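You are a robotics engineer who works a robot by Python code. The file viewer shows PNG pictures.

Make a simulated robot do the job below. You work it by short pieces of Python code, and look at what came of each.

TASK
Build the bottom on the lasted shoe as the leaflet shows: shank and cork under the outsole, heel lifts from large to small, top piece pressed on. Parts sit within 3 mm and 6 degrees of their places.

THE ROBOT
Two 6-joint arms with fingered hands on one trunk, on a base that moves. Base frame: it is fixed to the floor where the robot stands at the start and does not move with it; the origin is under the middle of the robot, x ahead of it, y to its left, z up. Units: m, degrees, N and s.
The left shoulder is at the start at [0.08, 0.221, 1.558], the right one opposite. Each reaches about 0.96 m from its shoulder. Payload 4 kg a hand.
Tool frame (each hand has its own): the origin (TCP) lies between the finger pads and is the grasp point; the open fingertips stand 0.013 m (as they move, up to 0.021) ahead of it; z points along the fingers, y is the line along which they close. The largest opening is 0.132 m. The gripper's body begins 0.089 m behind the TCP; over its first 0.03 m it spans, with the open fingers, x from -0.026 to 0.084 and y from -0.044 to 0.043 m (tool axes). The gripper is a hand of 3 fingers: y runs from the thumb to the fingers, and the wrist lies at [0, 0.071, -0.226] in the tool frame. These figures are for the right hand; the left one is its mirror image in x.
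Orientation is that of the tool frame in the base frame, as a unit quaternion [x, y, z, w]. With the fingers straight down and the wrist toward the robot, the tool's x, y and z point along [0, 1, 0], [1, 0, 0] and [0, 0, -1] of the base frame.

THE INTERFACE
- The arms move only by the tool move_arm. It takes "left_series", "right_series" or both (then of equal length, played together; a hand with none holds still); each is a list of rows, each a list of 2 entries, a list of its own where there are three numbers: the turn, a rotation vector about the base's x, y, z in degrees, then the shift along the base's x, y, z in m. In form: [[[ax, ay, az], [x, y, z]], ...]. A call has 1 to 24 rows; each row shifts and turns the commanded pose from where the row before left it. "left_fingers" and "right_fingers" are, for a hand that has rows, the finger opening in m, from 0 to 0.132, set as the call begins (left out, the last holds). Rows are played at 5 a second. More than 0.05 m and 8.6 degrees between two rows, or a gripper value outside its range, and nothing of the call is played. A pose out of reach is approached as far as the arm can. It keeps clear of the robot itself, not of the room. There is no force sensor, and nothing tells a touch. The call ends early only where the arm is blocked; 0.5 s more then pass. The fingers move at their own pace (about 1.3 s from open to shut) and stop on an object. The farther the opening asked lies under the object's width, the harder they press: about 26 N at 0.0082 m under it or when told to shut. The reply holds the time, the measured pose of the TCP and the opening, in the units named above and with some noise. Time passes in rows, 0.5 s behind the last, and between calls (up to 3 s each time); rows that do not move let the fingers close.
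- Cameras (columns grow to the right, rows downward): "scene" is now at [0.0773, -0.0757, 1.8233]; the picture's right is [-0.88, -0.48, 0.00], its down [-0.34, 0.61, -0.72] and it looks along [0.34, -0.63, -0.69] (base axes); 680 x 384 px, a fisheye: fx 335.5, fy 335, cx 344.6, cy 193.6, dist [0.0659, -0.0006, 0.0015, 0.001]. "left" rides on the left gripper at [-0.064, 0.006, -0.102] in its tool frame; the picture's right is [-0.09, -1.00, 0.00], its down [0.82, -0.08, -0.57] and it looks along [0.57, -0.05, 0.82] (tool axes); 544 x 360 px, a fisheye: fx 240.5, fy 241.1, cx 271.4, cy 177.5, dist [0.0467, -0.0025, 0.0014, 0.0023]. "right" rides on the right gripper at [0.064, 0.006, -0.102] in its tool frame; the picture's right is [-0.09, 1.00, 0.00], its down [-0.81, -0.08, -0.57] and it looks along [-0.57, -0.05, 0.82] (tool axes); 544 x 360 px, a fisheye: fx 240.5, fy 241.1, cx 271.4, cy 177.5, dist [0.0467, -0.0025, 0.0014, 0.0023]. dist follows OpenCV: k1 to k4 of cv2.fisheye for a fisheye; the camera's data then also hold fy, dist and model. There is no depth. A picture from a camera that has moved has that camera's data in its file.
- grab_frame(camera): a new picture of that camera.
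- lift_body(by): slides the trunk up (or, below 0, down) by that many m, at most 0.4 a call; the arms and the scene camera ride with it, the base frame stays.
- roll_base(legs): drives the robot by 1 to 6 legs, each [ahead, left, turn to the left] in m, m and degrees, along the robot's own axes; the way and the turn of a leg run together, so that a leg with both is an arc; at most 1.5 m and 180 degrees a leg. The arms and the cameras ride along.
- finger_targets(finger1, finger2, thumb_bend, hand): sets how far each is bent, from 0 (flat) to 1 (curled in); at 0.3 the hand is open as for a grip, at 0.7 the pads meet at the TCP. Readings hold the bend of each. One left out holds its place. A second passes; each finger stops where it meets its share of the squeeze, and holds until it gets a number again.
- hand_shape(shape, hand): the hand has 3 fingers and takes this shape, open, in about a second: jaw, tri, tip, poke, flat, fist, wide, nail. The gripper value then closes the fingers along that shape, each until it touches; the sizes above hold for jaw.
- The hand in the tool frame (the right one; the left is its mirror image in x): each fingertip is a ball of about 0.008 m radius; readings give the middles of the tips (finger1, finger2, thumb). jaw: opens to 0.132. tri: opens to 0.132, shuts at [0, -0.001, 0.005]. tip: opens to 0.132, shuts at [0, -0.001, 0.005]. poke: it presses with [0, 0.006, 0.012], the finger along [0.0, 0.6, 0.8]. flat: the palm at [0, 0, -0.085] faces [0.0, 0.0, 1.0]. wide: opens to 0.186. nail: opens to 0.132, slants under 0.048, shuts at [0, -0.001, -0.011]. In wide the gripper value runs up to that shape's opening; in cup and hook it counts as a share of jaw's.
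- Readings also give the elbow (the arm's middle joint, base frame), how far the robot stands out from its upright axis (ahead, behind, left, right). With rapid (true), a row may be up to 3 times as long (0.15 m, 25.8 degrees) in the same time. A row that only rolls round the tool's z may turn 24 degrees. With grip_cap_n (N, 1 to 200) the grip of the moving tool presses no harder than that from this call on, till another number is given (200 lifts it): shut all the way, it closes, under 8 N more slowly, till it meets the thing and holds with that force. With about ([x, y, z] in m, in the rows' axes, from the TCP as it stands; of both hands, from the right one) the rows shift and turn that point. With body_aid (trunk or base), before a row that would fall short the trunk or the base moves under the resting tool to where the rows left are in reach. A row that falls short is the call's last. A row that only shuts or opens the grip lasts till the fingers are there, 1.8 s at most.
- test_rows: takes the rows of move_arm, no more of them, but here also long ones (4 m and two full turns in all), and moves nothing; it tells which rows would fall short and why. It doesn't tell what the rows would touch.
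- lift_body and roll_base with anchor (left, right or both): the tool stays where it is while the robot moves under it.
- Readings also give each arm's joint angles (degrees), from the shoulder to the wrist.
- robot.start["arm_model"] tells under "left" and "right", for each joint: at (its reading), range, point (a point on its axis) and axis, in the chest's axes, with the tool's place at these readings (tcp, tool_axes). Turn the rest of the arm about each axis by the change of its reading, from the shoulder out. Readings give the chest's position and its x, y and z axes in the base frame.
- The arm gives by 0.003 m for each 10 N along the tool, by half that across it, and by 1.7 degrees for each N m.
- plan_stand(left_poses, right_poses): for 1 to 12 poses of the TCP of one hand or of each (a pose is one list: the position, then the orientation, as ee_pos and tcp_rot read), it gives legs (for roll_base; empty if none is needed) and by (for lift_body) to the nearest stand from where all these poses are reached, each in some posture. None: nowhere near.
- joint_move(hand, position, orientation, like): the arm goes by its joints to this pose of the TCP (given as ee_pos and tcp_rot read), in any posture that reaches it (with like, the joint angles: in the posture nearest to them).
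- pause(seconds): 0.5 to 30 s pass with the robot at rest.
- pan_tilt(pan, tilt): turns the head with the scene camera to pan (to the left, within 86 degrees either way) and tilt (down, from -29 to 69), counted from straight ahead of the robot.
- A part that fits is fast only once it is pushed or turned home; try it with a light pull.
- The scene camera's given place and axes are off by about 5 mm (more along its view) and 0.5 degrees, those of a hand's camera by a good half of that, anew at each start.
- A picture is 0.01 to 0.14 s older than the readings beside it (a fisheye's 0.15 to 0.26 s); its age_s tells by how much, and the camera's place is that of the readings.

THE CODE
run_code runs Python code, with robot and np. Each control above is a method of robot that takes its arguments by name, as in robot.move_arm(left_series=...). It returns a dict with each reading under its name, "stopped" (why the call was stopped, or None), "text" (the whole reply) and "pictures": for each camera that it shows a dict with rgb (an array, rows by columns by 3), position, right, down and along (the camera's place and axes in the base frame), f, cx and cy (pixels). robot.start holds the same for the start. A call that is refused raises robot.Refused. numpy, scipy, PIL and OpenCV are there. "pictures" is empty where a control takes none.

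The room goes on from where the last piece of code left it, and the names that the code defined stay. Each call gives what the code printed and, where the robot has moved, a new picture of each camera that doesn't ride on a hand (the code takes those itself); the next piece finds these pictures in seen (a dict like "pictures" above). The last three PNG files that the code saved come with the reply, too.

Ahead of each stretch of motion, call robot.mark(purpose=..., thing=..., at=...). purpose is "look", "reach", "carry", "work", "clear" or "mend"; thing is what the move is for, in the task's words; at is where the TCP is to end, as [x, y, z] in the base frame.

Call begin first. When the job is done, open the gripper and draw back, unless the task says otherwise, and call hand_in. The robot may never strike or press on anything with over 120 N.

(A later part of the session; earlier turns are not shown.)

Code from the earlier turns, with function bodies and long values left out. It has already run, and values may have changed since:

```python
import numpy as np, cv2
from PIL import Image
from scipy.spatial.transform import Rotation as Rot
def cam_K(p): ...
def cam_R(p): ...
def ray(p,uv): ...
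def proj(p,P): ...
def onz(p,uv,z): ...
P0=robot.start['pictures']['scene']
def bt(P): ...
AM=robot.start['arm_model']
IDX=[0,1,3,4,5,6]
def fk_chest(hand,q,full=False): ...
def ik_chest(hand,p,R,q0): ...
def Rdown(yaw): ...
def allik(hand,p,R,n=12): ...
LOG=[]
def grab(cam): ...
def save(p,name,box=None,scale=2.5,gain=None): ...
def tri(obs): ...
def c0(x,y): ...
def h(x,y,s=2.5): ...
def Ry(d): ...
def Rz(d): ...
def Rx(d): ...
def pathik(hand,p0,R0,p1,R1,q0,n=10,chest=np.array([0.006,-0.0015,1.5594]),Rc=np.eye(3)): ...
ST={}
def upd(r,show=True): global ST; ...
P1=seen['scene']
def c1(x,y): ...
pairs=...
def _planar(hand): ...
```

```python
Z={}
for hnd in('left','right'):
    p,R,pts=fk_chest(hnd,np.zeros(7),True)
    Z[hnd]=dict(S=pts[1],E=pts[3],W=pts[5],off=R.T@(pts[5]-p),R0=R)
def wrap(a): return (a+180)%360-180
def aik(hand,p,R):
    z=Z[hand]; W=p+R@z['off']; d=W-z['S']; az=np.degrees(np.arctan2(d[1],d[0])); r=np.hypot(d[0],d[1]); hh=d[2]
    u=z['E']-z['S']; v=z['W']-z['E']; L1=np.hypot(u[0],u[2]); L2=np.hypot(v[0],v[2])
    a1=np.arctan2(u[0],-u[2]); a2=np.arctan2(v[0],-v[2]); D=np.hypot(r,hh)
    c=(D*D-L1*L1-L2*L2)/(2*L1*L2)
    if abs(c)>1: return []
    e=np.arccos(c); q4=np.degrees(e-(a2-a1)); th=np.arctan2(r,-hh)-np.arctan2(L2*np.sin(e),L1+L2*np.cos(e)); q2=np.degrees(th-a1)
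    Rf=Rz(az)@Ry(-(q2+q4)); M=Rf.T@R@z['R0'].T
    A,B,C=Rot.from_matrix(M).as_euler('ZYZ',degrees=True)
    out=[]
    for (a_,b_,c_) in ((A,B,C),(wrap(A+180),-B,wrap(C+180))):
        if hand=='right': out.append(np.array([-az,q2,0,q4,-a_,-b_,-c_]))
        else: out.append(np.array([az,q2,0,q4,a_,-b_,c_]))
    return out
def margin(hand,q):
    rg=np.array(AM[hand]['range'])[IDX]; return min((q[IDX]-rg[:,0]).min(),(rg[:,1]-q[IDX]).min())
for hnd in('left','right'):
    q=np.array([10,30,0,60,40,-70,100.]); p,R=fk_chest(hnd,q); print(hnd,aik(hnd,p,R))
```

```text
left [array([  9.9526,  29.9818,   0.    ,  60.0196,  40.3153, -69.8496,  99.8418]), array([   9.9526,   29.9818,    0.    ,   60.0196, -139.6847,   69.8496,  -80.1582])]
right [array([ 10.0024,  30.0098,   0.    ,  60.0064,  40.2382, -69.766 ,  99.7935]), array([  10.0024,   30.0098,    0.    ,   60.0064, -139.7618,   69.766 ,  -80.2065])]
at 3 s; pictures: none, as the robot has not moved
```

```python
RB=Rz(22)   # bench frame -> base frame (X to the wall, Y to the left)
def B2W(P): return np.asarray(P,float)@RB.T
def W2B(P): return np.asarray(P,float)@RB
def best(hand,stand,P,R,neg=True):
    X,Y,hd,zc=stand; Rc=Rz(hd); s=[q for q in aik(hand,Rc.T@(np.array(P)-np.array([X,Y,zc])),Rc.T@R) if q[5]<0]
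    return s[0] if s else None
TL=[((0.285,-1.06,0.85),180),((0.28,-1.18,0.84),180),((0.39,-1.10,0.87),180),((0.39,-1.10,1.0),180),((0.153,-1.35,0.98),180),((0.157,-1.47,0.99),180),((0.157,-1.47,1.07),180),((0.28,-1.18,1.05),180)]
TR=[((0.333,-1.324,0.835),(135,-135,90,-90)),((0.373,-1.433,0.835),(135,-135,90,-90)),((0.49,-1.57,0.835),(135,-135,90,-90)),((0.18,-1.11,0.835),(135,180,90,-90)),((0.15,-1.30,1.0),(180,90,-90)),((0.15,-1.30,1.08),(180,90,-90))]
for stand in [(-0.25,-1.15,0,1.45),(-0.25,-1.18,0,1.40),(-0.22,-1.18,0,1.45),(-0.25,-1.3,0,1.45),(-0.22,-1.2,-15,1.45)]:
    print(stand)
    for P,y in TL:
        q=best('left',stand,P,Rdown(y)); print('  L',P,None if q is None else (q.round(0).tolist(),round(margin('left',q))))
    for P,ys in TR:
        print('  R',P,[(y,None if (q:=best('right',stand,P,Rdown(y))) is None else round(margin('right',q))) for y in ys])
```

```text
(-0.25, -1.15, 0, 1.45)
  L (0.285, -1.06, 0.85) ([-19.0, 4.0, 0.0, 91.0, -14.0, -58.0, -158.0], 14)
  L (0.28, -1.18, 0.84) ([-33.0, 12.0, 0.0, 80.0, -24.0, -59.0, -140.0], 32)
  L (0.39, -1.1, 0.87) ([-19.0, 23.0, 0.0, 70.0, -15.0, -55.0, -156.0], 16)
  L (0.39, -1.1, 1.0) ([-19.0, 25.0, 0.0, 88.0, -13.0, -75.0, -162.0], 10)
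  L (0.153, -1.35, 0.98) ([-59.0, 20.0, 0.0, 92.0, -33.0, -89.0, -128.0], 26)
  L (0.157, -1.47, 0.99) ([-64.0, 38.0, 0.0, 65.0, -36.0, -84.0, -118.0], 31)
  L (0.157, -1.47, 1.07) ([-64.0, 41.0, 0.0, 73.0, -36.0, -93.0, -124.0], 22)
  L (0.28, -1.18, 1.05) ([-33.0, 19.0, 0.0, 106.0, -21.0, -90.0, -153.0], 19)
  R (0.333, -1.324, 0.835) [(135, 45), (-135, 45), (90, 20), (-90, 25)]
  R (0.373, -1.433, 0.835) [(135, 44), (-135, 48), (90, 30), (-90, 24)]
  R (0.49, -1.57, 0.835) [(135, None), (-135, None), (90, None), (-90, None)]
  R (0.18, -1.11, 0.835) [(135, 23), (180, 40), (90, 0), (-90, 40)]
  R (0.15, -1.3, 1.0) [(180, 5), (90, -13), (-90, 1)]
  R (0.15, -1.3, 1.08) [(180, 2), (90, -22), (-90, -9)]
(-0.25, -1.18, 0, 1.4)
  L (0.285, -1.06, 0.85) ([-15.0, 4.0, 0.0, 101.0, -10.0, -65.0, -164.0], 8)
  L (0.28, -1.18, 0.84) ([-30.0, 10.0, 0.0, 91.0, -21.0, -66.0, -148.0], 24)
  L (0.39, -1.1, 0.87) ([-16.0, 21.0, 0.0, 80.0, -12.0, -63.0, -162.0], 10)
  L (0.39, -1.1, 1.0) ([-16.0, 26.0, 0.0, 94.0, -10.0, -82.0, -166.0], 6)
  L (0.153, -1.35, 0.98) ([-57.0, 19.0, 0.0, 103.0, -33.0, -96.0, -134.0], 19)
  L (0.157, -1.47, 0.99) ([-63.0, 35.0, 0.0, 78.0, -35.0, -92.0, -125.0], 23)
  L (0.157, -1.47, 1.07) ([-63.0, 40.0, 0.0, 84.0, -36.0, -100.0, -131.0], 15)
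  L (0.28, -1.18, 1.05) ([-30.0, 21.0, 0.0, 113.0, -19.0, -97.0, -159.0], 13)
  R (0.333, -1.324, 0.835) [(135, 37), (-135, 37), (90, 11), (-90, 21)]
  R (0.373, -1.433, 0.835) [(135, 43), (-135, 42), (90, 21), (-90, 17)]
  R (0.49, -1.57, 0.835) [(135, 27), (-135, None), (90, None), (-90, None)]
  R (0.18, -1.11, 0.835) [(135, 16), (180, 39), (90, -8), (-90, 36)]
  R (0.15, -1.3, 1.0) [(180, 8), (90, -21), (-90, -3)]
  R (0.15, -1.3, 1.08) [(180, 2), (90, -28), (-90, -12)]
(-0.22, -1.18, 0, 1.45)
  L (0.285, -1.06, 0.85) ([-16.0, -1.0, 0.0, 98.0, -12.0, -58.0, -161.0], 11)
  L (0.28, -1.18, 0.84) ([-32.0, 5.0, 0.0, 88.0, -23.0, -60.0, -142.0], 30)
  L (0.39, -1.1, 0.87) ([-17.0, 16.0, 0.0, 79.0, -13.0, -57.0, -160.0], 12)
  L (0.39, -1.1, 1.0) ([-17.0, 19.0, 0.0, 96.0, -11.0, -77.0, -164.0], 8)
  L (0.153, -1.35, 0.98) ([-60.0, 14.0, 0.0, 101.0, -34.0, -91.0, -128.0], 24)
  L (0.157, -1.47, 0.99) ([-66.0, 31.0, 0.0, 77.0, -36.0, -89.0, -120.0], 26)
  L (0.157, -1.47, 1.07) ([-66.0, 34.0, 0.0, 84.0, -36.0, -98.0, -126.0], 17)
  L (0.28, -1.18, 1.05) ([-32.0, 14.0, 0.0, 114.0, -20.0, -92.0, -155.0], 17)
  R (0.333, -1.324, 0.835) [(135, 42), (-135, 40), (90, 16), (-90, 26)]
  R (0.373, -1.433, 0.835) [(135, 46), (-135, 47), (90, 25), (-90, 21)]
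  R (0.49, -1.57, 0.835) [(135, 26), (-135, None), (90, None), (-90, None)]
  R (0.18, -1.11, 0.835) [(135, 20), (180, 46), (90, -3), (-90, 43)]
  R (0.15, -1.3, 1.0) [(180, 10), (90, -18), (-90, 4)]
  R (0.15, -1.3, 1.08) [(180, 1), (90, -26), (-90, -7)]
(-0.25, -1.3, 0, 1.45)
  L (0.285, -1.06, 0.85) ([3.0, 1.0, 0.0, 95.0, 2.0, -56.0, 177.0], -5)
  L (0.28, -1.18, 0.84) ([-15.0, 2.0, 0.0, 92.0, -12.0, -56.0, -162.0], 10)
  L (0.39, -1.1, 0.87) ([-3.0, 18.0, 0.0, 77.0, -2.0, -54.0, -177.0], -5)
  L (0.39, -1.1, 1.0) ([-3.0, 21.0, 0.0, 94.0, -2.0, -75.0, -178.0], -6)
  L (0.153, -1.35, 0.98) ([-47.0, 2.0, 0.0, 116.0, -28.0, -88.0, -140.0], 27)
  L (0.157, -1.47, 0.99) ([-56.0, 17.0, 0.0, 98.0, -32.0, -90.0, -131.0], 25)
  L (0.157, -1.47, 1.07) ([-56.0, 22.0, 0.0, 105.0, -33.0, -100.0, -138.0], 15)
  L (0.28, -1.18, 1.05) ([-15.0, 11.0, 0.0, 118.0, -9.0, -90.0, -168.0], 4)
  R (0.333, -1.324, 0.835) [(135, 39), (-135, 26), (90, 17), (-90, 37)]
  R (0.373, -1.433, 0.835) [(135, 46), (-135, 42), (90, 23), (-90, 32)]
  R (0.49, -1.57, 0.835) [(135, None), (-135, None), (90, None), (-90, None)]
  R (0.18, -1.11, 0.835) [(135, 24), (180, 48), (90, 10), (-90, 47)]
  R (0.15, -1.3, 1.0) [(180, 23), (90, -23), (-90, 15)]
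  R (0.15, -1.3, 1.08) [(180, 12), (90, -31), (-90, 4)]
(-0.22, -1.2, -15, 1.45)
  L (0.285, -1.06, 0.85) ([5.0, -11.0, 0.0, 107.0, -8.0, -57.0, -168.0], 4)
  L (0.28, -1.18, 0.84) ([-15.0, -5.0, 0.0, 100.0, -22.0, -61.0, -145.0], 27)
  L (0.39, -1.1, 0.87) ([2.0, 6.0, 0.0, 93.0, -10.0, -59.0, -165.0], 7)
  L (0.39, -1.1, 1.0) ([2.0, 10.0, 0.0, 109.0, -8.0, -80.0, -169.0], 3)
  L (0.153, -1.35, 0.98) ([-48.0, 4.0, 0.0, 114.0, -35.0, -96.0, -127.0], 19)
  L (0.157, -1.47, 0.99) ([-54.0, 21.0, 0.0, 93.0, -37.0, -95.0, -121.0], 20)
  L (0.157, -1.47, 1.07) ([-54.0, 26.0, 0.0, 100.0, -39.0, -105.0, -128.0], 10)
  L (0.28, -1.18, 1.05) ([-15.0, 4.0, 0.0, 127.0, -19.0, -95.0, -158.0], 14)
  R (0.333, -1.324, 0.835) [(135, 45), (-135, 39), (90, 21), (-90, 32)]
  R (0.373, -1.433, 0.835) [(135, 53), (-135, 53), (90, 31), (-90, 31)]
  R (0.49, -1.57, 0.835) [(135, None), (-135, None), (90, None), (-90, None)]
  R (0.18, -1.11, 0.835) [(135, 25), (180, 44), (90, 4), (-90, 45)]
  R (0.15, -1.3, 1.0) [(180, 13), (90, -16), (-90, 7)]
  R (0.15, -1.3, 1.08) [(180, 9), (90, -24), (-90, -3)]
at 3 s; pictures: none, as the robot has not moved
```

```python
def chest():
    return np.array(ST['chest position']),np.array(ST['chest axes']).T
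def quat(R): return Rot.from_matrix(R).as_quat().tolist()
def tcp(hand): return np.array(ST[hand+'_ee_pos']),Rot.from_quat(ST[hand+'_tcp_rot']).as_matrix()
def ikW(hand,p,R):
    c,Rc=chest(); s=[q for q in aik(hand,Rc.T@(np.array(p)-c),Rc.T@R) if q[5]<0]
    return s[0] if s else None
c,Rc=chest()
ready={'left':(np.array([0.52,0.27,-0.30]),Ry(-20)@Rdown(-125)),'right':(np.array([0.46,-0.42,-0.30]),Ry(-15)@Rdown(115))}
for hnd,(p,R) in ready.items():
    q=ikW(hnd,c+Rc@p,Rc@R); print(hnd,q,margin(hnd,q))
    q0=np.array(ST[hnd+'_joint angles'])
    for s in np.linspace(0,1,6):
        pp,RR,pts=fk_chest(hnd,q0+(q-q0)*s,True); print('   ',W2B(c+Rc@pp),W2B(c+Rc@pts[5]),W2B(c+Rc@pts[3]))
```

```text
left [  -1.7179   10.2124    0.      134.9961  -33.5114  -98.432  -136.6501] 12.003863714009782
    [ 0.1024 -0.0496  0.9767] [ 0.1724 -0.0495  1.2025] [-0.1216  0.0862  1.3188]
    [ 0.1784 -0.0389  1.0173] [0.18   0.0011 1.2503] [-0.1413  0.1187  1.2862]
    [ 0.2073 -0.0013  1.0797] [0.1607 0.0573 1.3039] [-0.1679  0.148   1.2574]
    [0.1926 0.0641 1.1417] [0.1138 0.1132 1.3592] [-0.2006  0.1729  1.2328]
    [0.1437 0.1541 1.199 ] [0.0409 0.1626 1.4118] [-0.2383  0.1922  1.2129]
    [0.0616 0.259  1.2605] [-0.0545  0.1998  1.4578] [-0.2798  0.2052  1.1979]
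right [  24.555    11.5256    0.      136.0295  -20.4094 -102.005  -147.1405] 10.970474262584474
    [ 0.1386 -0.2305  0.9466] [ 0.2085 -0.2302  1.1724] [-0.1127 -0.2323  1.296 ]
    [ 0.1913 -0.2512  0.9972] [ 0.2003 -0.2802  1.2317] [-0.1406 -0.2531  1.2709]
    [ 0.1989 -0.2842  1.0658] [ 0.1641 -0.3248  1.2961] [-0.1721 -0.2688  1.2486]
    [ 0.1645 -0.3278  1.1346] [ 0.1018 -0.3578  1.3605] [-0.2063 -0.2787  1.2293]
    [ 0.0976 -0.3793  1.1974] [ 0.0175 -0.3736  1.4198] [-0.2421 -0.2825  1.2131]
    [ 0.0059 -0.4327  1.2597] [-0.0827 -0.3684  1.4692] [-0.2783 -0.2799  1.2003]
at 3 s; pictures: none, as the robot has not moved
```

```python
standB=np.array([-0.24,-1.20,0]); standW=B2W(standB)
for hnd in('right','left'):
    p,R=ready[hnd]; c,Rc=chest(); P=c+Rc@p; RR=Rc@R; q=ikW(hnd,P,RR)
    robot.mark(purpose='reach',thing='shank' if hnd=='left' else 'heel lifts',at=P.round(3).tolist())
    r=upd(robot.joint_move(hand=hnd,position=P.tolist(),orientation=quat(RR),like=q.tolist()))
print(ST['stands out'])
```

```text
Traceback (most recent call last):
  File "code15", line 6, in <module>
    r=upd(robot.joint_move(hand=hnd,position=P.tolist(),orientation=quat(RR),like=q.tolist()))
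          ~~~~~~~~~~~~~~~~^^^^^^^^^^^^^^^^^^^^^^^^^^^^^^^^^^^^^^^^^^^^^^^^^^^^^^^^^^^^^^^^^^^
Refused: it found no way there; nothing moved
at 3 s; pictures: scene
```

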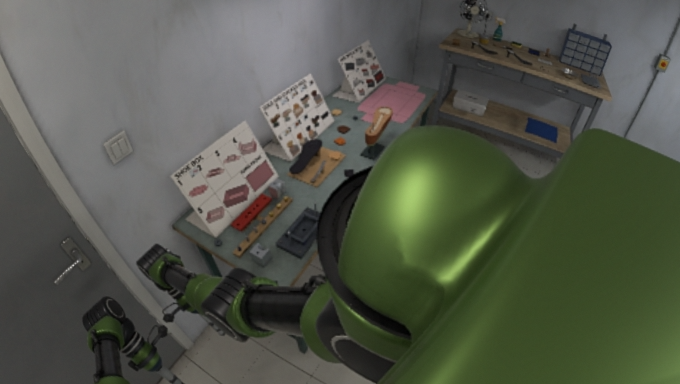

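```python
def rows_from(poses):
    rows=[]
    for (p0,R0),(p1,R1) in zip(poses[:-1],poses[1:]):
        rows.append([np.degrees(Rot.from_matrix(R1@R0.T).as_rotvec()).tolist(),(p1-p0).tolist()])
    return rows
def jpath(hand,q1,n,q0=None):
    c,Rc=chest(); q0=np.array(ST[hand+'_joint angles']) if q0 is None else q0; out=[]
    for s in np.linspace(0,1,n+1):
        p,R=fk_chest(hand,q0+(q1-q0)*s); out.append((c+Rc@p,Rc@R))
    return out
def mx(rows): return max(np.linalg.norm(r[0]) for r in rows),max(np.linalg.norm(r[1]) for r in rows)
RW={}
for hnd in('right','left'):
    p,R=ready[hnd]; c,Rc=chest(); q=ikW(hnd,c+Rc@p,Rc@R)
    RW[hnd]=rows_from(jpath(hnd,q,20)); print(mx(RW[hnd]))
    print(robot.test_rows(**{hnd+'_series':RW[hnd]})['text'])
print(robot.test_rows(left_series=RW['left'],right_series=RW['right'])['text'])
```

```text
(np.float64(7.3057449217914225), np.float64(0.032453332119033784))
every row is in reach
right fingertips at the last pose, as now bent (base frame): [[0.111, -0.356, 1.24], [0.127, -0.338, 1.246], [0.226, -0.449, 1.261]]
(np.float64(8.607755181032948), np.float64(0.03946439740824257))
every row is in reach
left fingertips at the last pose, as now bent (base frame): [[-0.059, 0.197, 1.234], [-0.037, 0.191, 1.241], [-0.021, 0.337, 1.269]]
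every row is in reach
left fingertips at the last pose, as now bent (base frame): [[-0.059, 0.197, 1.234], [-0.037, 0.191, 1.241], [-0.021, 0.337, 1.269]]
right fingertips at the last pose, as now bent (base frame): [[0.111, -0.356, 1.24], [0.127, -0.338, 1.246], [0.226, -0.449, 1.261]]
at 3 s; pictures: scene
```

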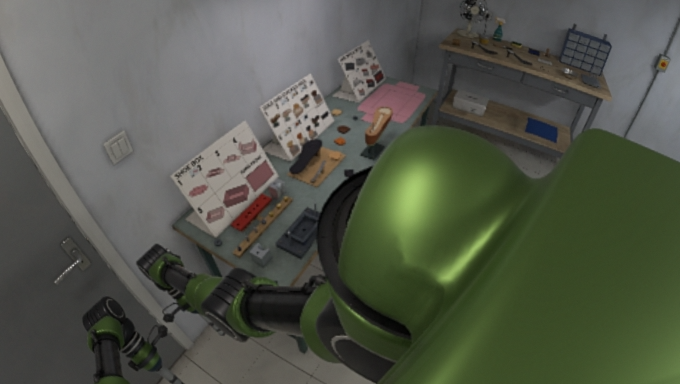

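```python
for hnd in('right','left'):
    p,R=ready[hnd]; c,Rc=chest(); q=ikW(hnd,c+Rc@p,Rc@R)
    RW[hnd]=rows_from(jpath(hnd,q,22))
robot.mark(purpose='reach',thing='shank',at=(c+Rc@ready['left'][0]).round(3).tolist())
r=upd(robot.move_arm(left_series=RW['left'],right_series=RW['right']))
print(ST['stands out'],ST['left_elbow'],ST['right_elbow'])
```

```text
stopped: None | t 8.4 | base [-0.4218, -0.1829, 22.4] | chest [-0.4162, -0.1836, 1.5575]
  left [-0.0354, 0.2642, 1.2575] [0.978, -0.108, 0.153, -0.088] w 0.1316 q [-1.8, 9.8, 0.0, 135.6, -33.7, -98.3, -136.7]
  right [0.1712, -0.3982, 1.2588] [-0.398, 0.908, -0.006, 0.134] w 0.1321 q [25.0, 11.2, 0.0, 136.9, -20.1, -102.0, -147.4]
[0.583, 0.29, 0.345, 0.506] [-0.3325, 0.086, 1.1966] [-0.1532, -0.3628, 1.1958]
at 8 s; pictures: scene
```

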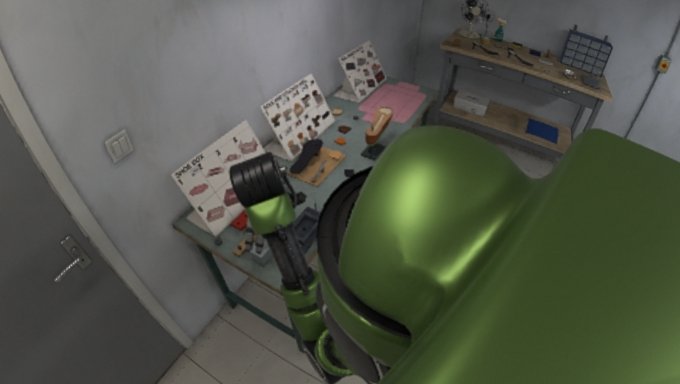

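```python
r1=grab('right'); l1=grab('left'); save(r1,'r1.png',scale=2); save(l1,'l1.png',scale=2)
```

```text
at 8 s; pictures: r1.png, l1.png
```

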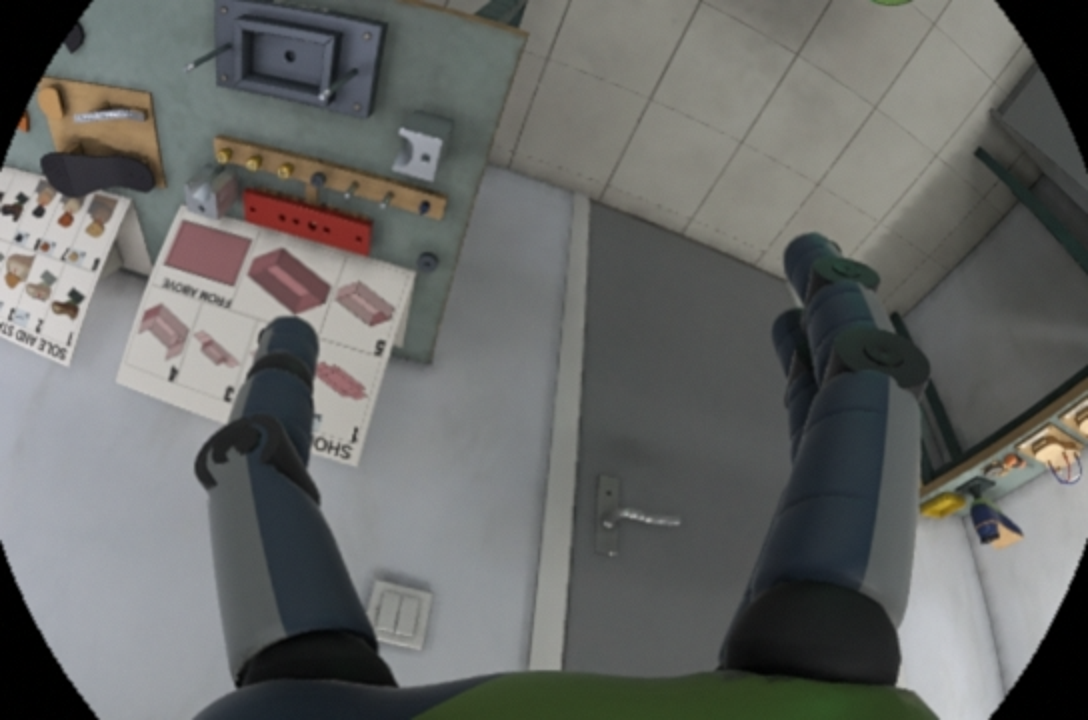

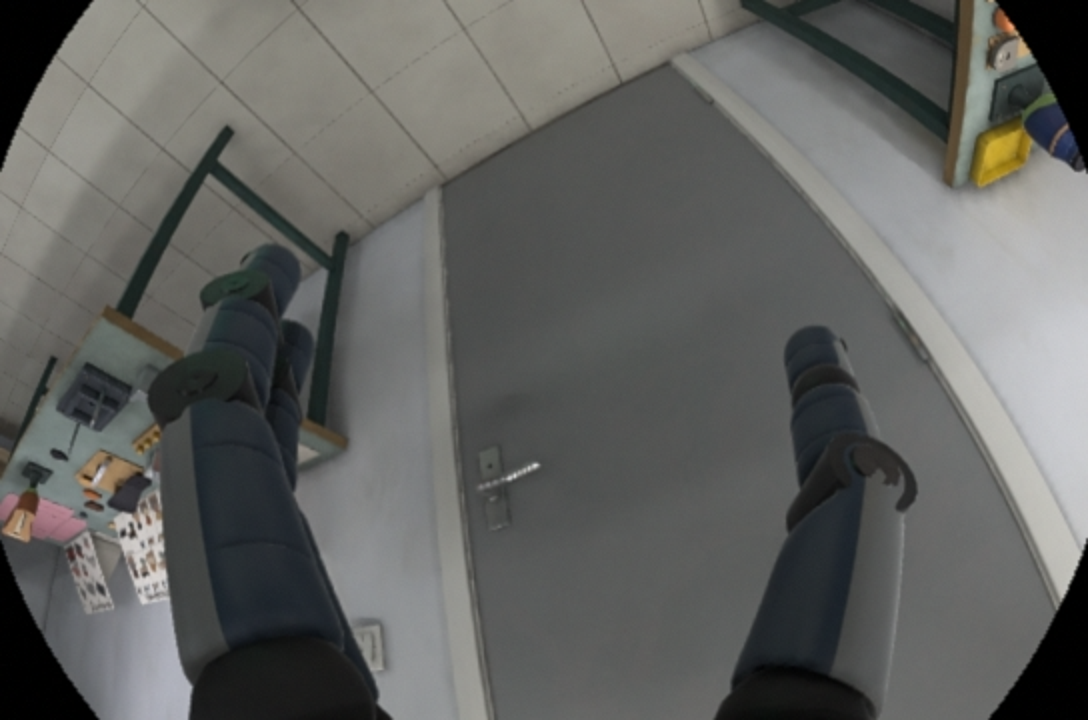

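```python
x,y,hd=ST['robot x, y, heading']; d=Rz(-hd)@(standW-np.array([x,y,0])); print(d)
robot.mark(purpose='reach',thing='lasted shoe',at=(np.array(ST['left_ee_pos'])+standW-np.array([x,y,0.12])).round(3).tolist())
r=upd(robot.roll_base(legs=[[float(d[0]),float(d[1]),0]]))
r=upd(robot.lift_body(by=-0.12))
robot.mark(purpose='look',thing='leaflet and parts',at=ST['left_ee_pos'])
r=upd(robot.pan_tilt(pan=-8,tilt=54))
P2=grab('scene'); save(P2,'s2.png')
print(W2B([*ST['robot x, y, heading'][:2],0]))
```

```text
[ 0.2113 -1.1899  0.    ]
stopped: None | t 15.1 | base [0.2344, -1.208, 22.5] | chest [0.236, -1.2088, 1.5586]
  left [0.6154, -0.7592, 1.2568] [0.978, -0.107, 0.154, -0.087] w 0.1316 q [-1.9, 9.8, 0.0, 135.6, -33.7, -98.3, -136.7]
  right [0.8238, -1.4205, 1.2586] [-0.4, 0.907, -0.007, 0.133] w 0.1321 q [24.9, 11.1, 0.0, 137.1, -20.2, -102.0, -147.4]
stopped: None | t 17.2 | base [0.2344, -1.208, 22.5] | chest [0.2373, -1.2085, 1.4398]
  left [0.616, -0.7587, 1.1373] [0.979, -0.107, 0.153, -0.087] w 0.1316 q [-1.8, 9.6, 0.0, 135.5, -33.7, -98.0, -136.5]
  right [0.8253, -1.4221, 1.1391] [-0.4, 0.907, -0.006, 0.133] w 0.1321 q [24.9, 10.9, 0.0, 137.0, -20.2, -101.7, -147.3]
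stopped: None | t 18.9 | base [0.2344, -1.208, 22.5] | chest [0.2376, -1.2085, 1.4398]
  left [0.6164, -0.7587, 1.1368] [0.979, -0.107, 0.152, -0.088] w 0.1316 q [-1.8, 9.6, 0.0, 135.5, -33.7, -98.0, -136.5]
  right [0.8255, -1.4225, 1.1386] [-0.4, 0.907, -0.006, 0.133] w 0.1321 q [25.0, 10.8, 0.0, 137.0, -20.1, -101.7, -147.3]
[-0.2352 -1.2078  0.    ]
at 19 s; pictures: scene, s2.png
```

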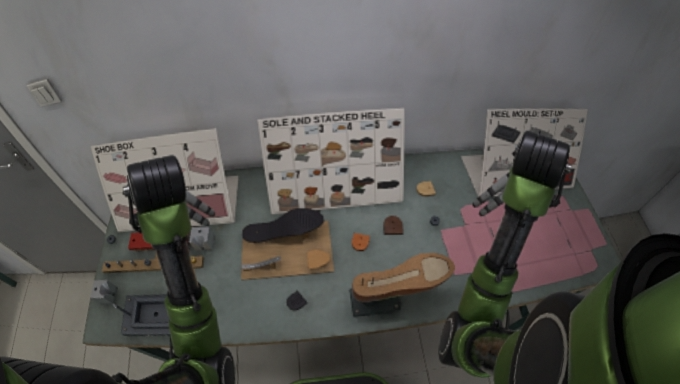

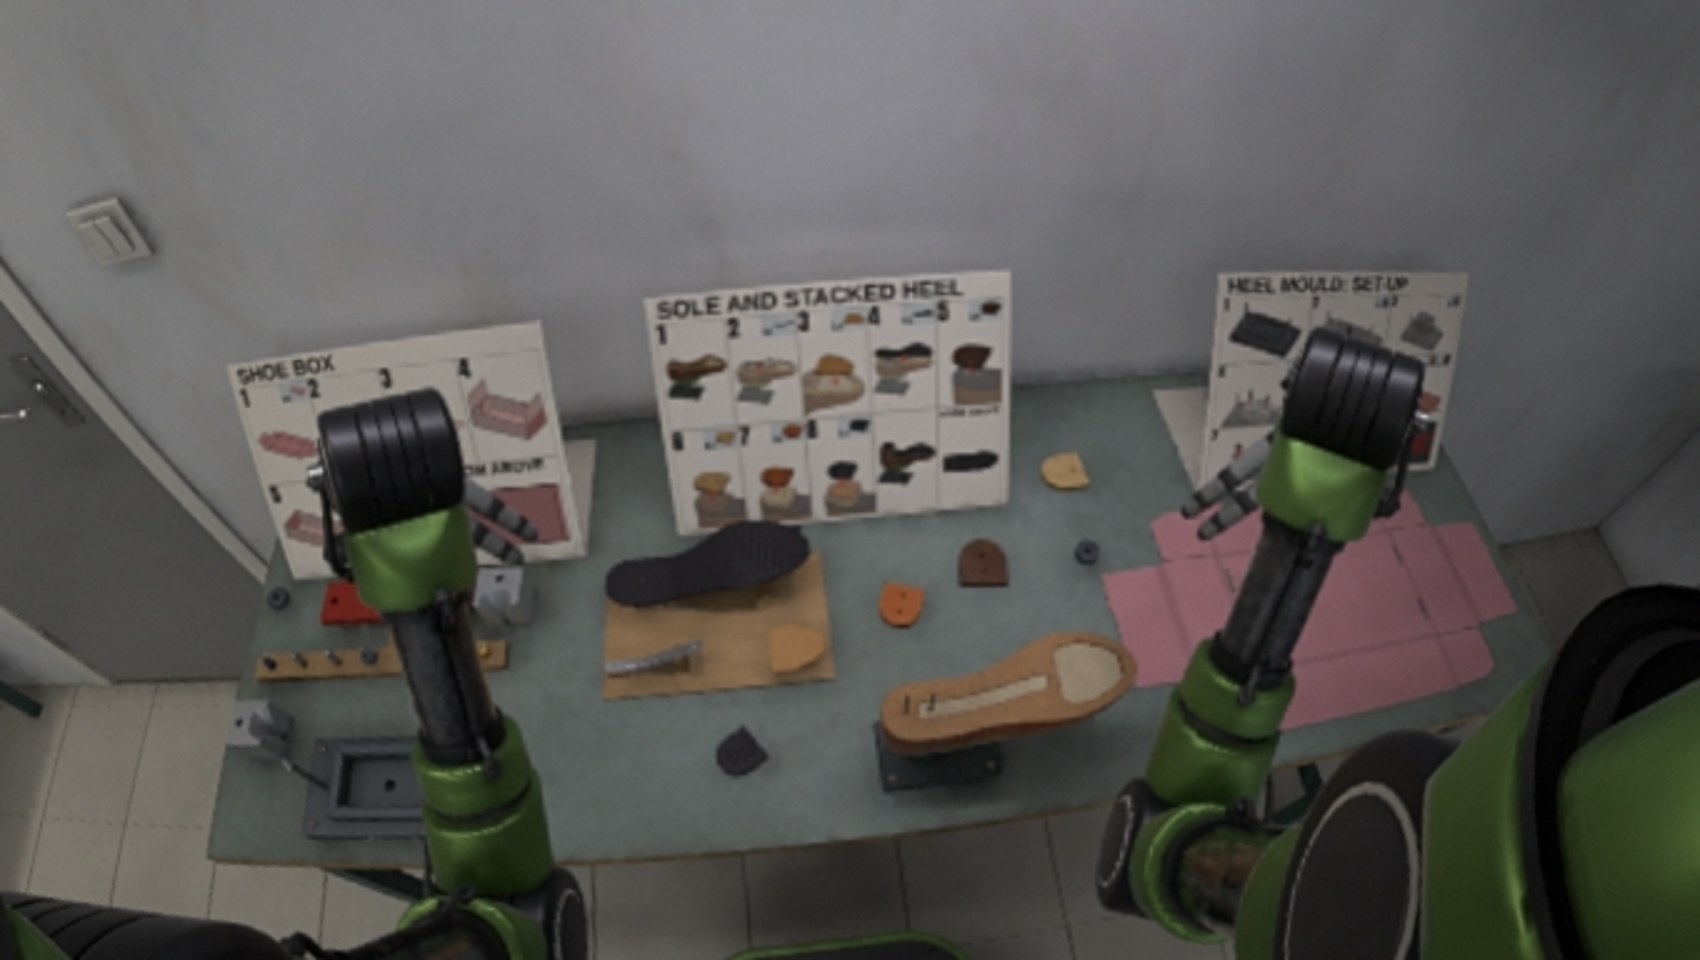

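```python
def avg(cam,n=6):
    ps=[robot.grab_frame(camera=cam)['pictures'][cam] for _ in range(n)]
    p=dict(ps[-1]); p['rgb']=np.mean([q['rgb'].astype(float) for q in ps],0)
    for k in('position','right','down','along'): p[k]=np.mean([q[k] for q in ps],0)
    U,_,Vt=np.linalg.svd(cam_R(p)); Rm=U@Vt; p['right'],p['down'],p['along']=Rm.T
    p['spread']=np.std([q['position'] for q in ps],0); p['st']=dict(ST); p['cam']=cam
    LOG.append((cam,p)); return p
P2=avg('scene',8); print(P2['spread'])
save(P2,'leaf.png',box=(252,100,412,220),scale=9)
save(P2,'parts.png',box=(230,170,470,325),scale=7,gain=0.8)
l2=avg('left',4); r2=avg('right',4)
Image.fromarray(np.vstack([cv2.resize(np.rot90(x['rgb'],2).astype(np.uint8),None,fx=2.5,fy=2.5,interpolation=cv2.INTER_CUBIC) for x in(l2,r2)])).save('hands.png')
```

```text
[0. 0. 0.]
at 19 s; pictures: leaf.png, parts.png, hands.png
```

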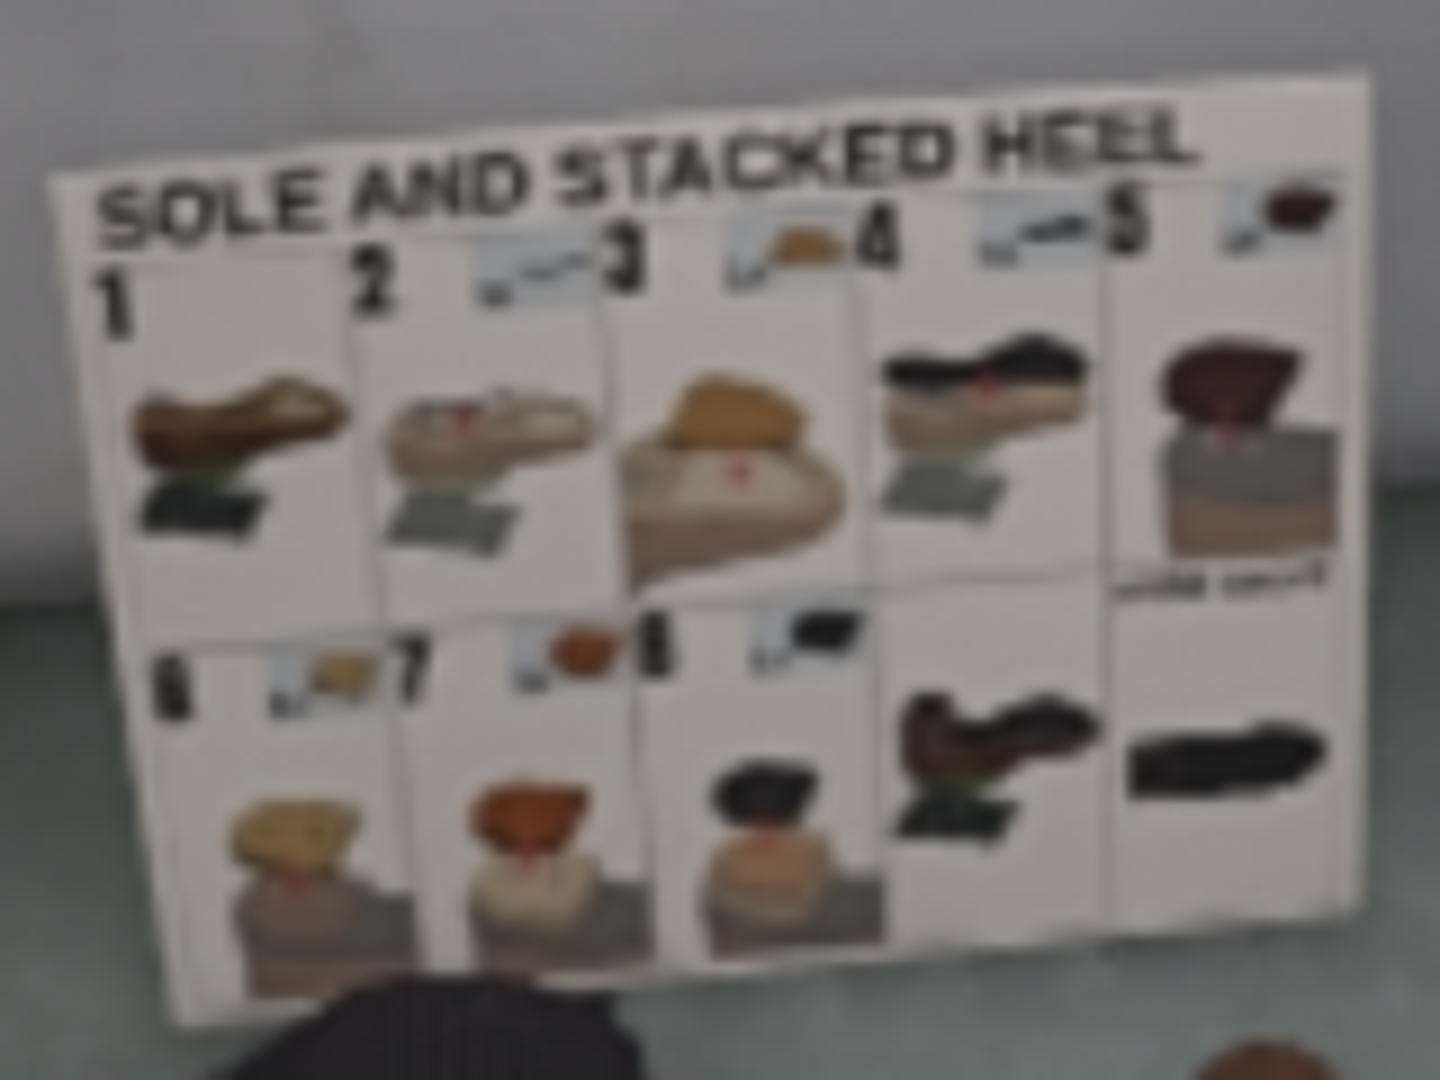

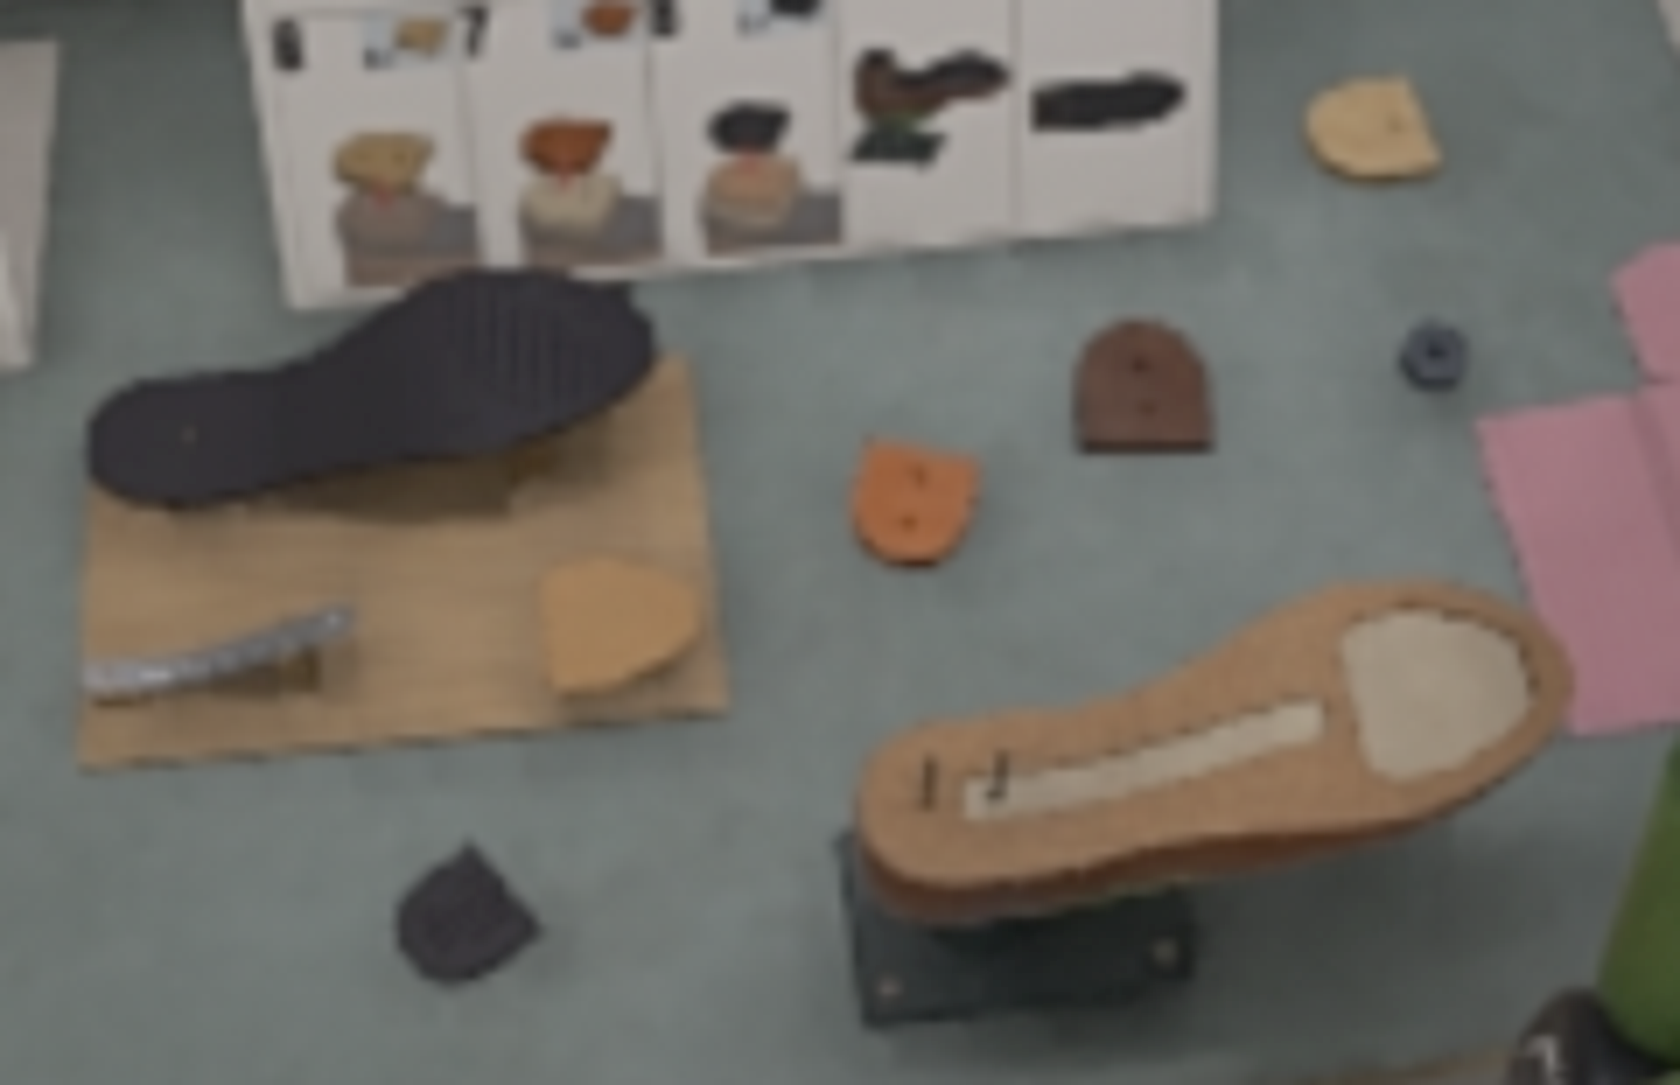

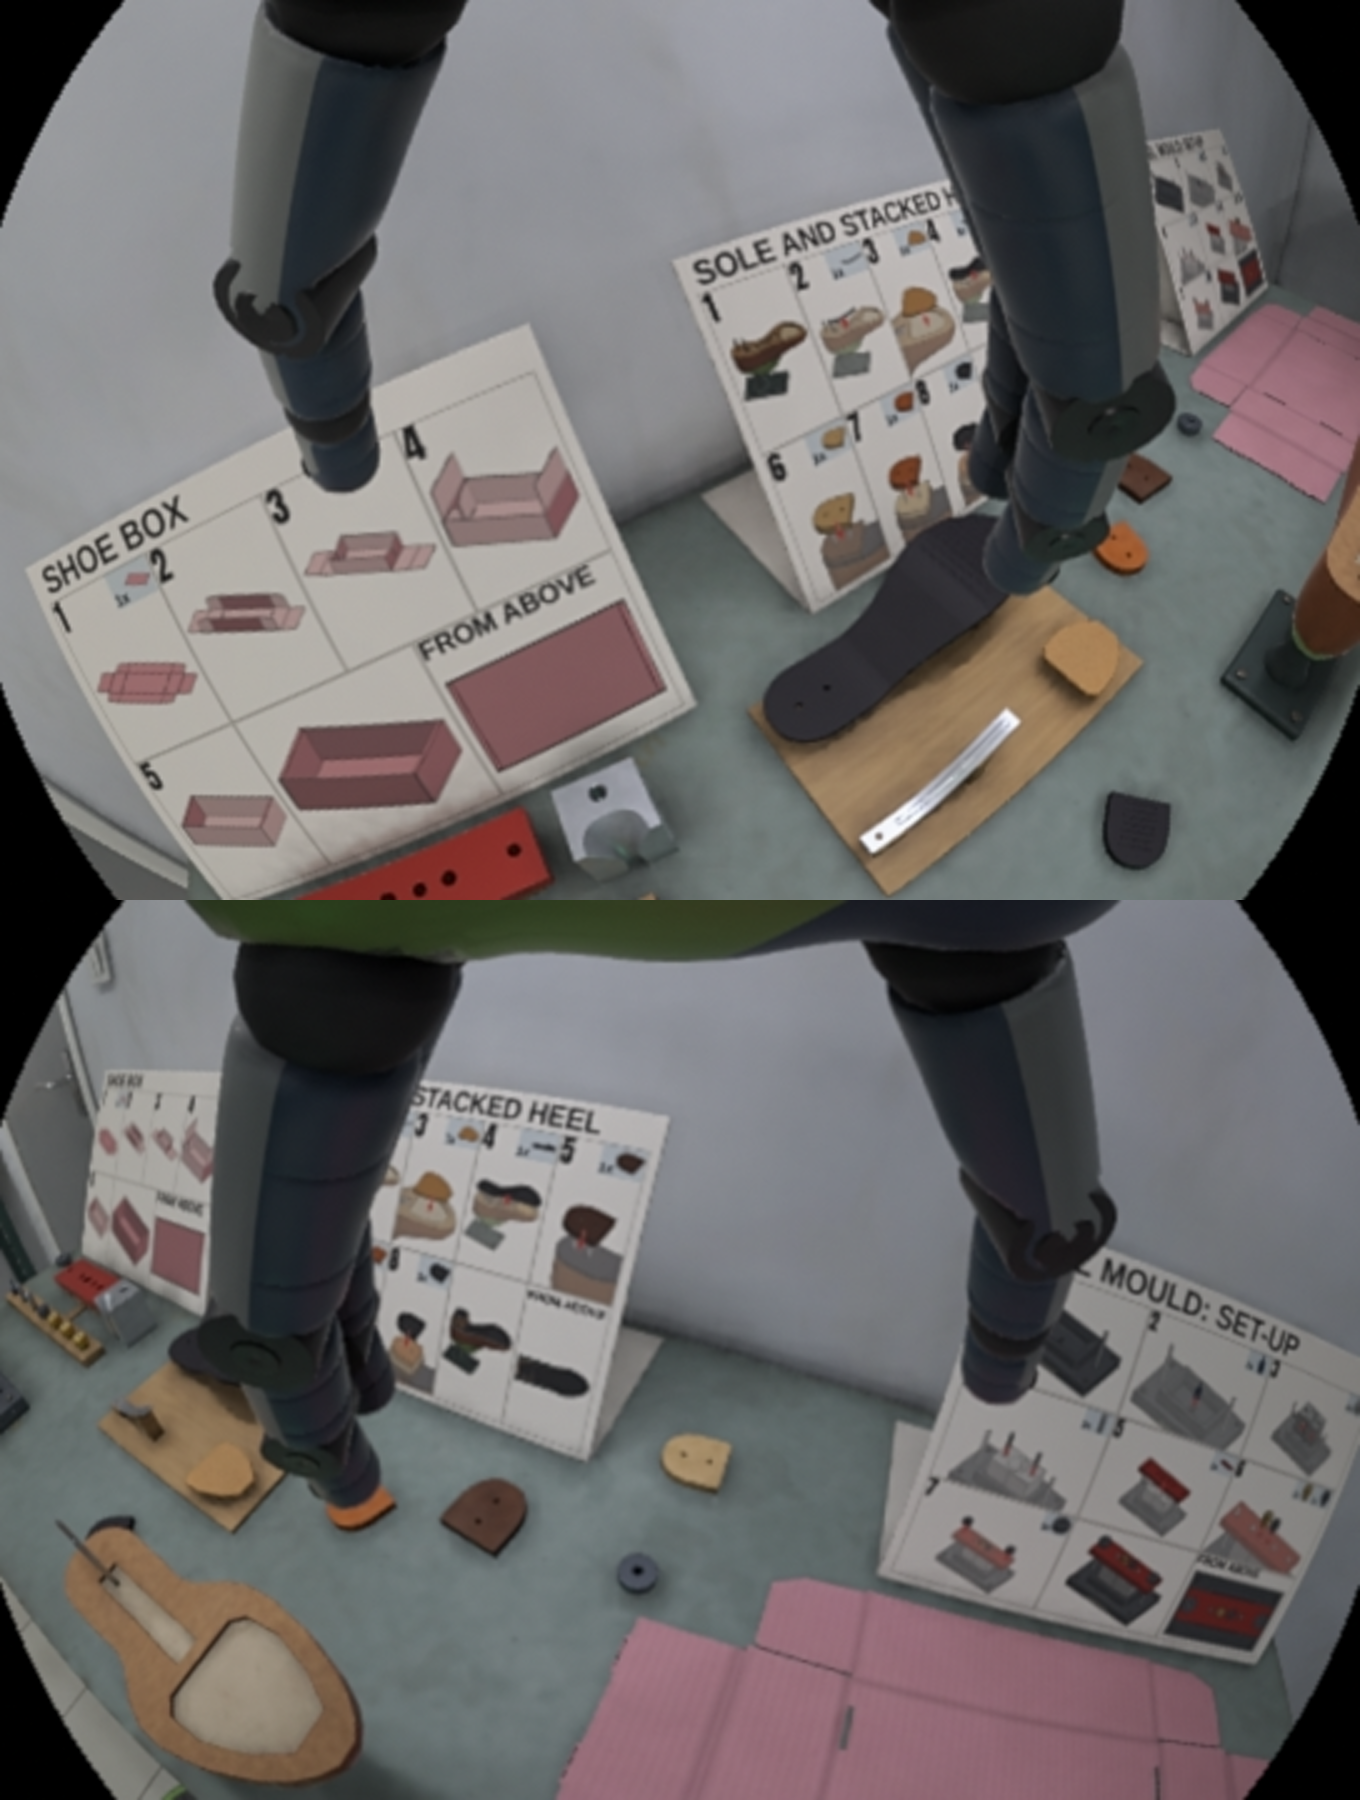

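```python
from PIL import ImageDraw
def zoom(p,box,scale,name,gain=0.8,pts=None,grid=10,lines=None):
    x0,y0,x1,y1=box
    M=np.array([[scale,0,(-x0+0.5)*scale-0.5],[0,scale,(-y0+0.5)*scale-0.5]])
    a=cv2.warpAffine(np.asarray(p['rgb'],np.float32),M,(int((x1-x0)*scale),int((y1-y0)*scale)),flags=cv2.INTER_CUBIC)
    a=(255*np.clip(a/255,0,1)**gain).astype(np.uint8); im=Image.fromarray(a); d=ImageDraw.Draw(im)
    f=lambda u,v:((u-x0+0.5)*scale-0.5,(v-y0+0.5)*scale-0.5)
    if grid:
        for u in range(int(np.ceil(x0/grid))*grid,x1,grid):
            X=f(u,0)[0]; d.line([(X,0),(X,8)],fill='yellow'); d.text((X+2,8),str(u),fill='yellow')
        for v in range(int(np.ceil(y0/grid))*grid,y1,grid):
            Y=f(0,v)[1]; d.line([(0,Y),(8,Y)],fill='yellow'); d.text((10,Y-5),str(v),fill='yellow')
    if pts is not None:
        for u,v in np.atleast_2d(pts):
            X,Y=f(u,v); d.line([(X-5,Y),(X+5,Y)],fill='red'); d.line([(X,Y-5),(X,Y+5)],fill='red')
    if lines is not None:
        for L in lines: d.line([f(u,v) for u,v in L],fill=(0,255,0))
    if name: im.save(name)
    return im
def unz(box,scale):
    return lambda X,Y:((X+0.5)/scale-0.5+box[0],(Y+0.5)/scale-0.5+box[1])
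zoom(l2,(60,0,260,170),7,'a.png'); zl2=unz((60,0),7)
zoom(r2,(230,0,544,190),5,'b.png'); zr2=unz((230,0),5)
zoom(P2,(340,240,470,325),12,'c.png'); zP2=unz((340,240),12)
```

```text
at 19 s; pictures: a.png, b.png, c.png
```

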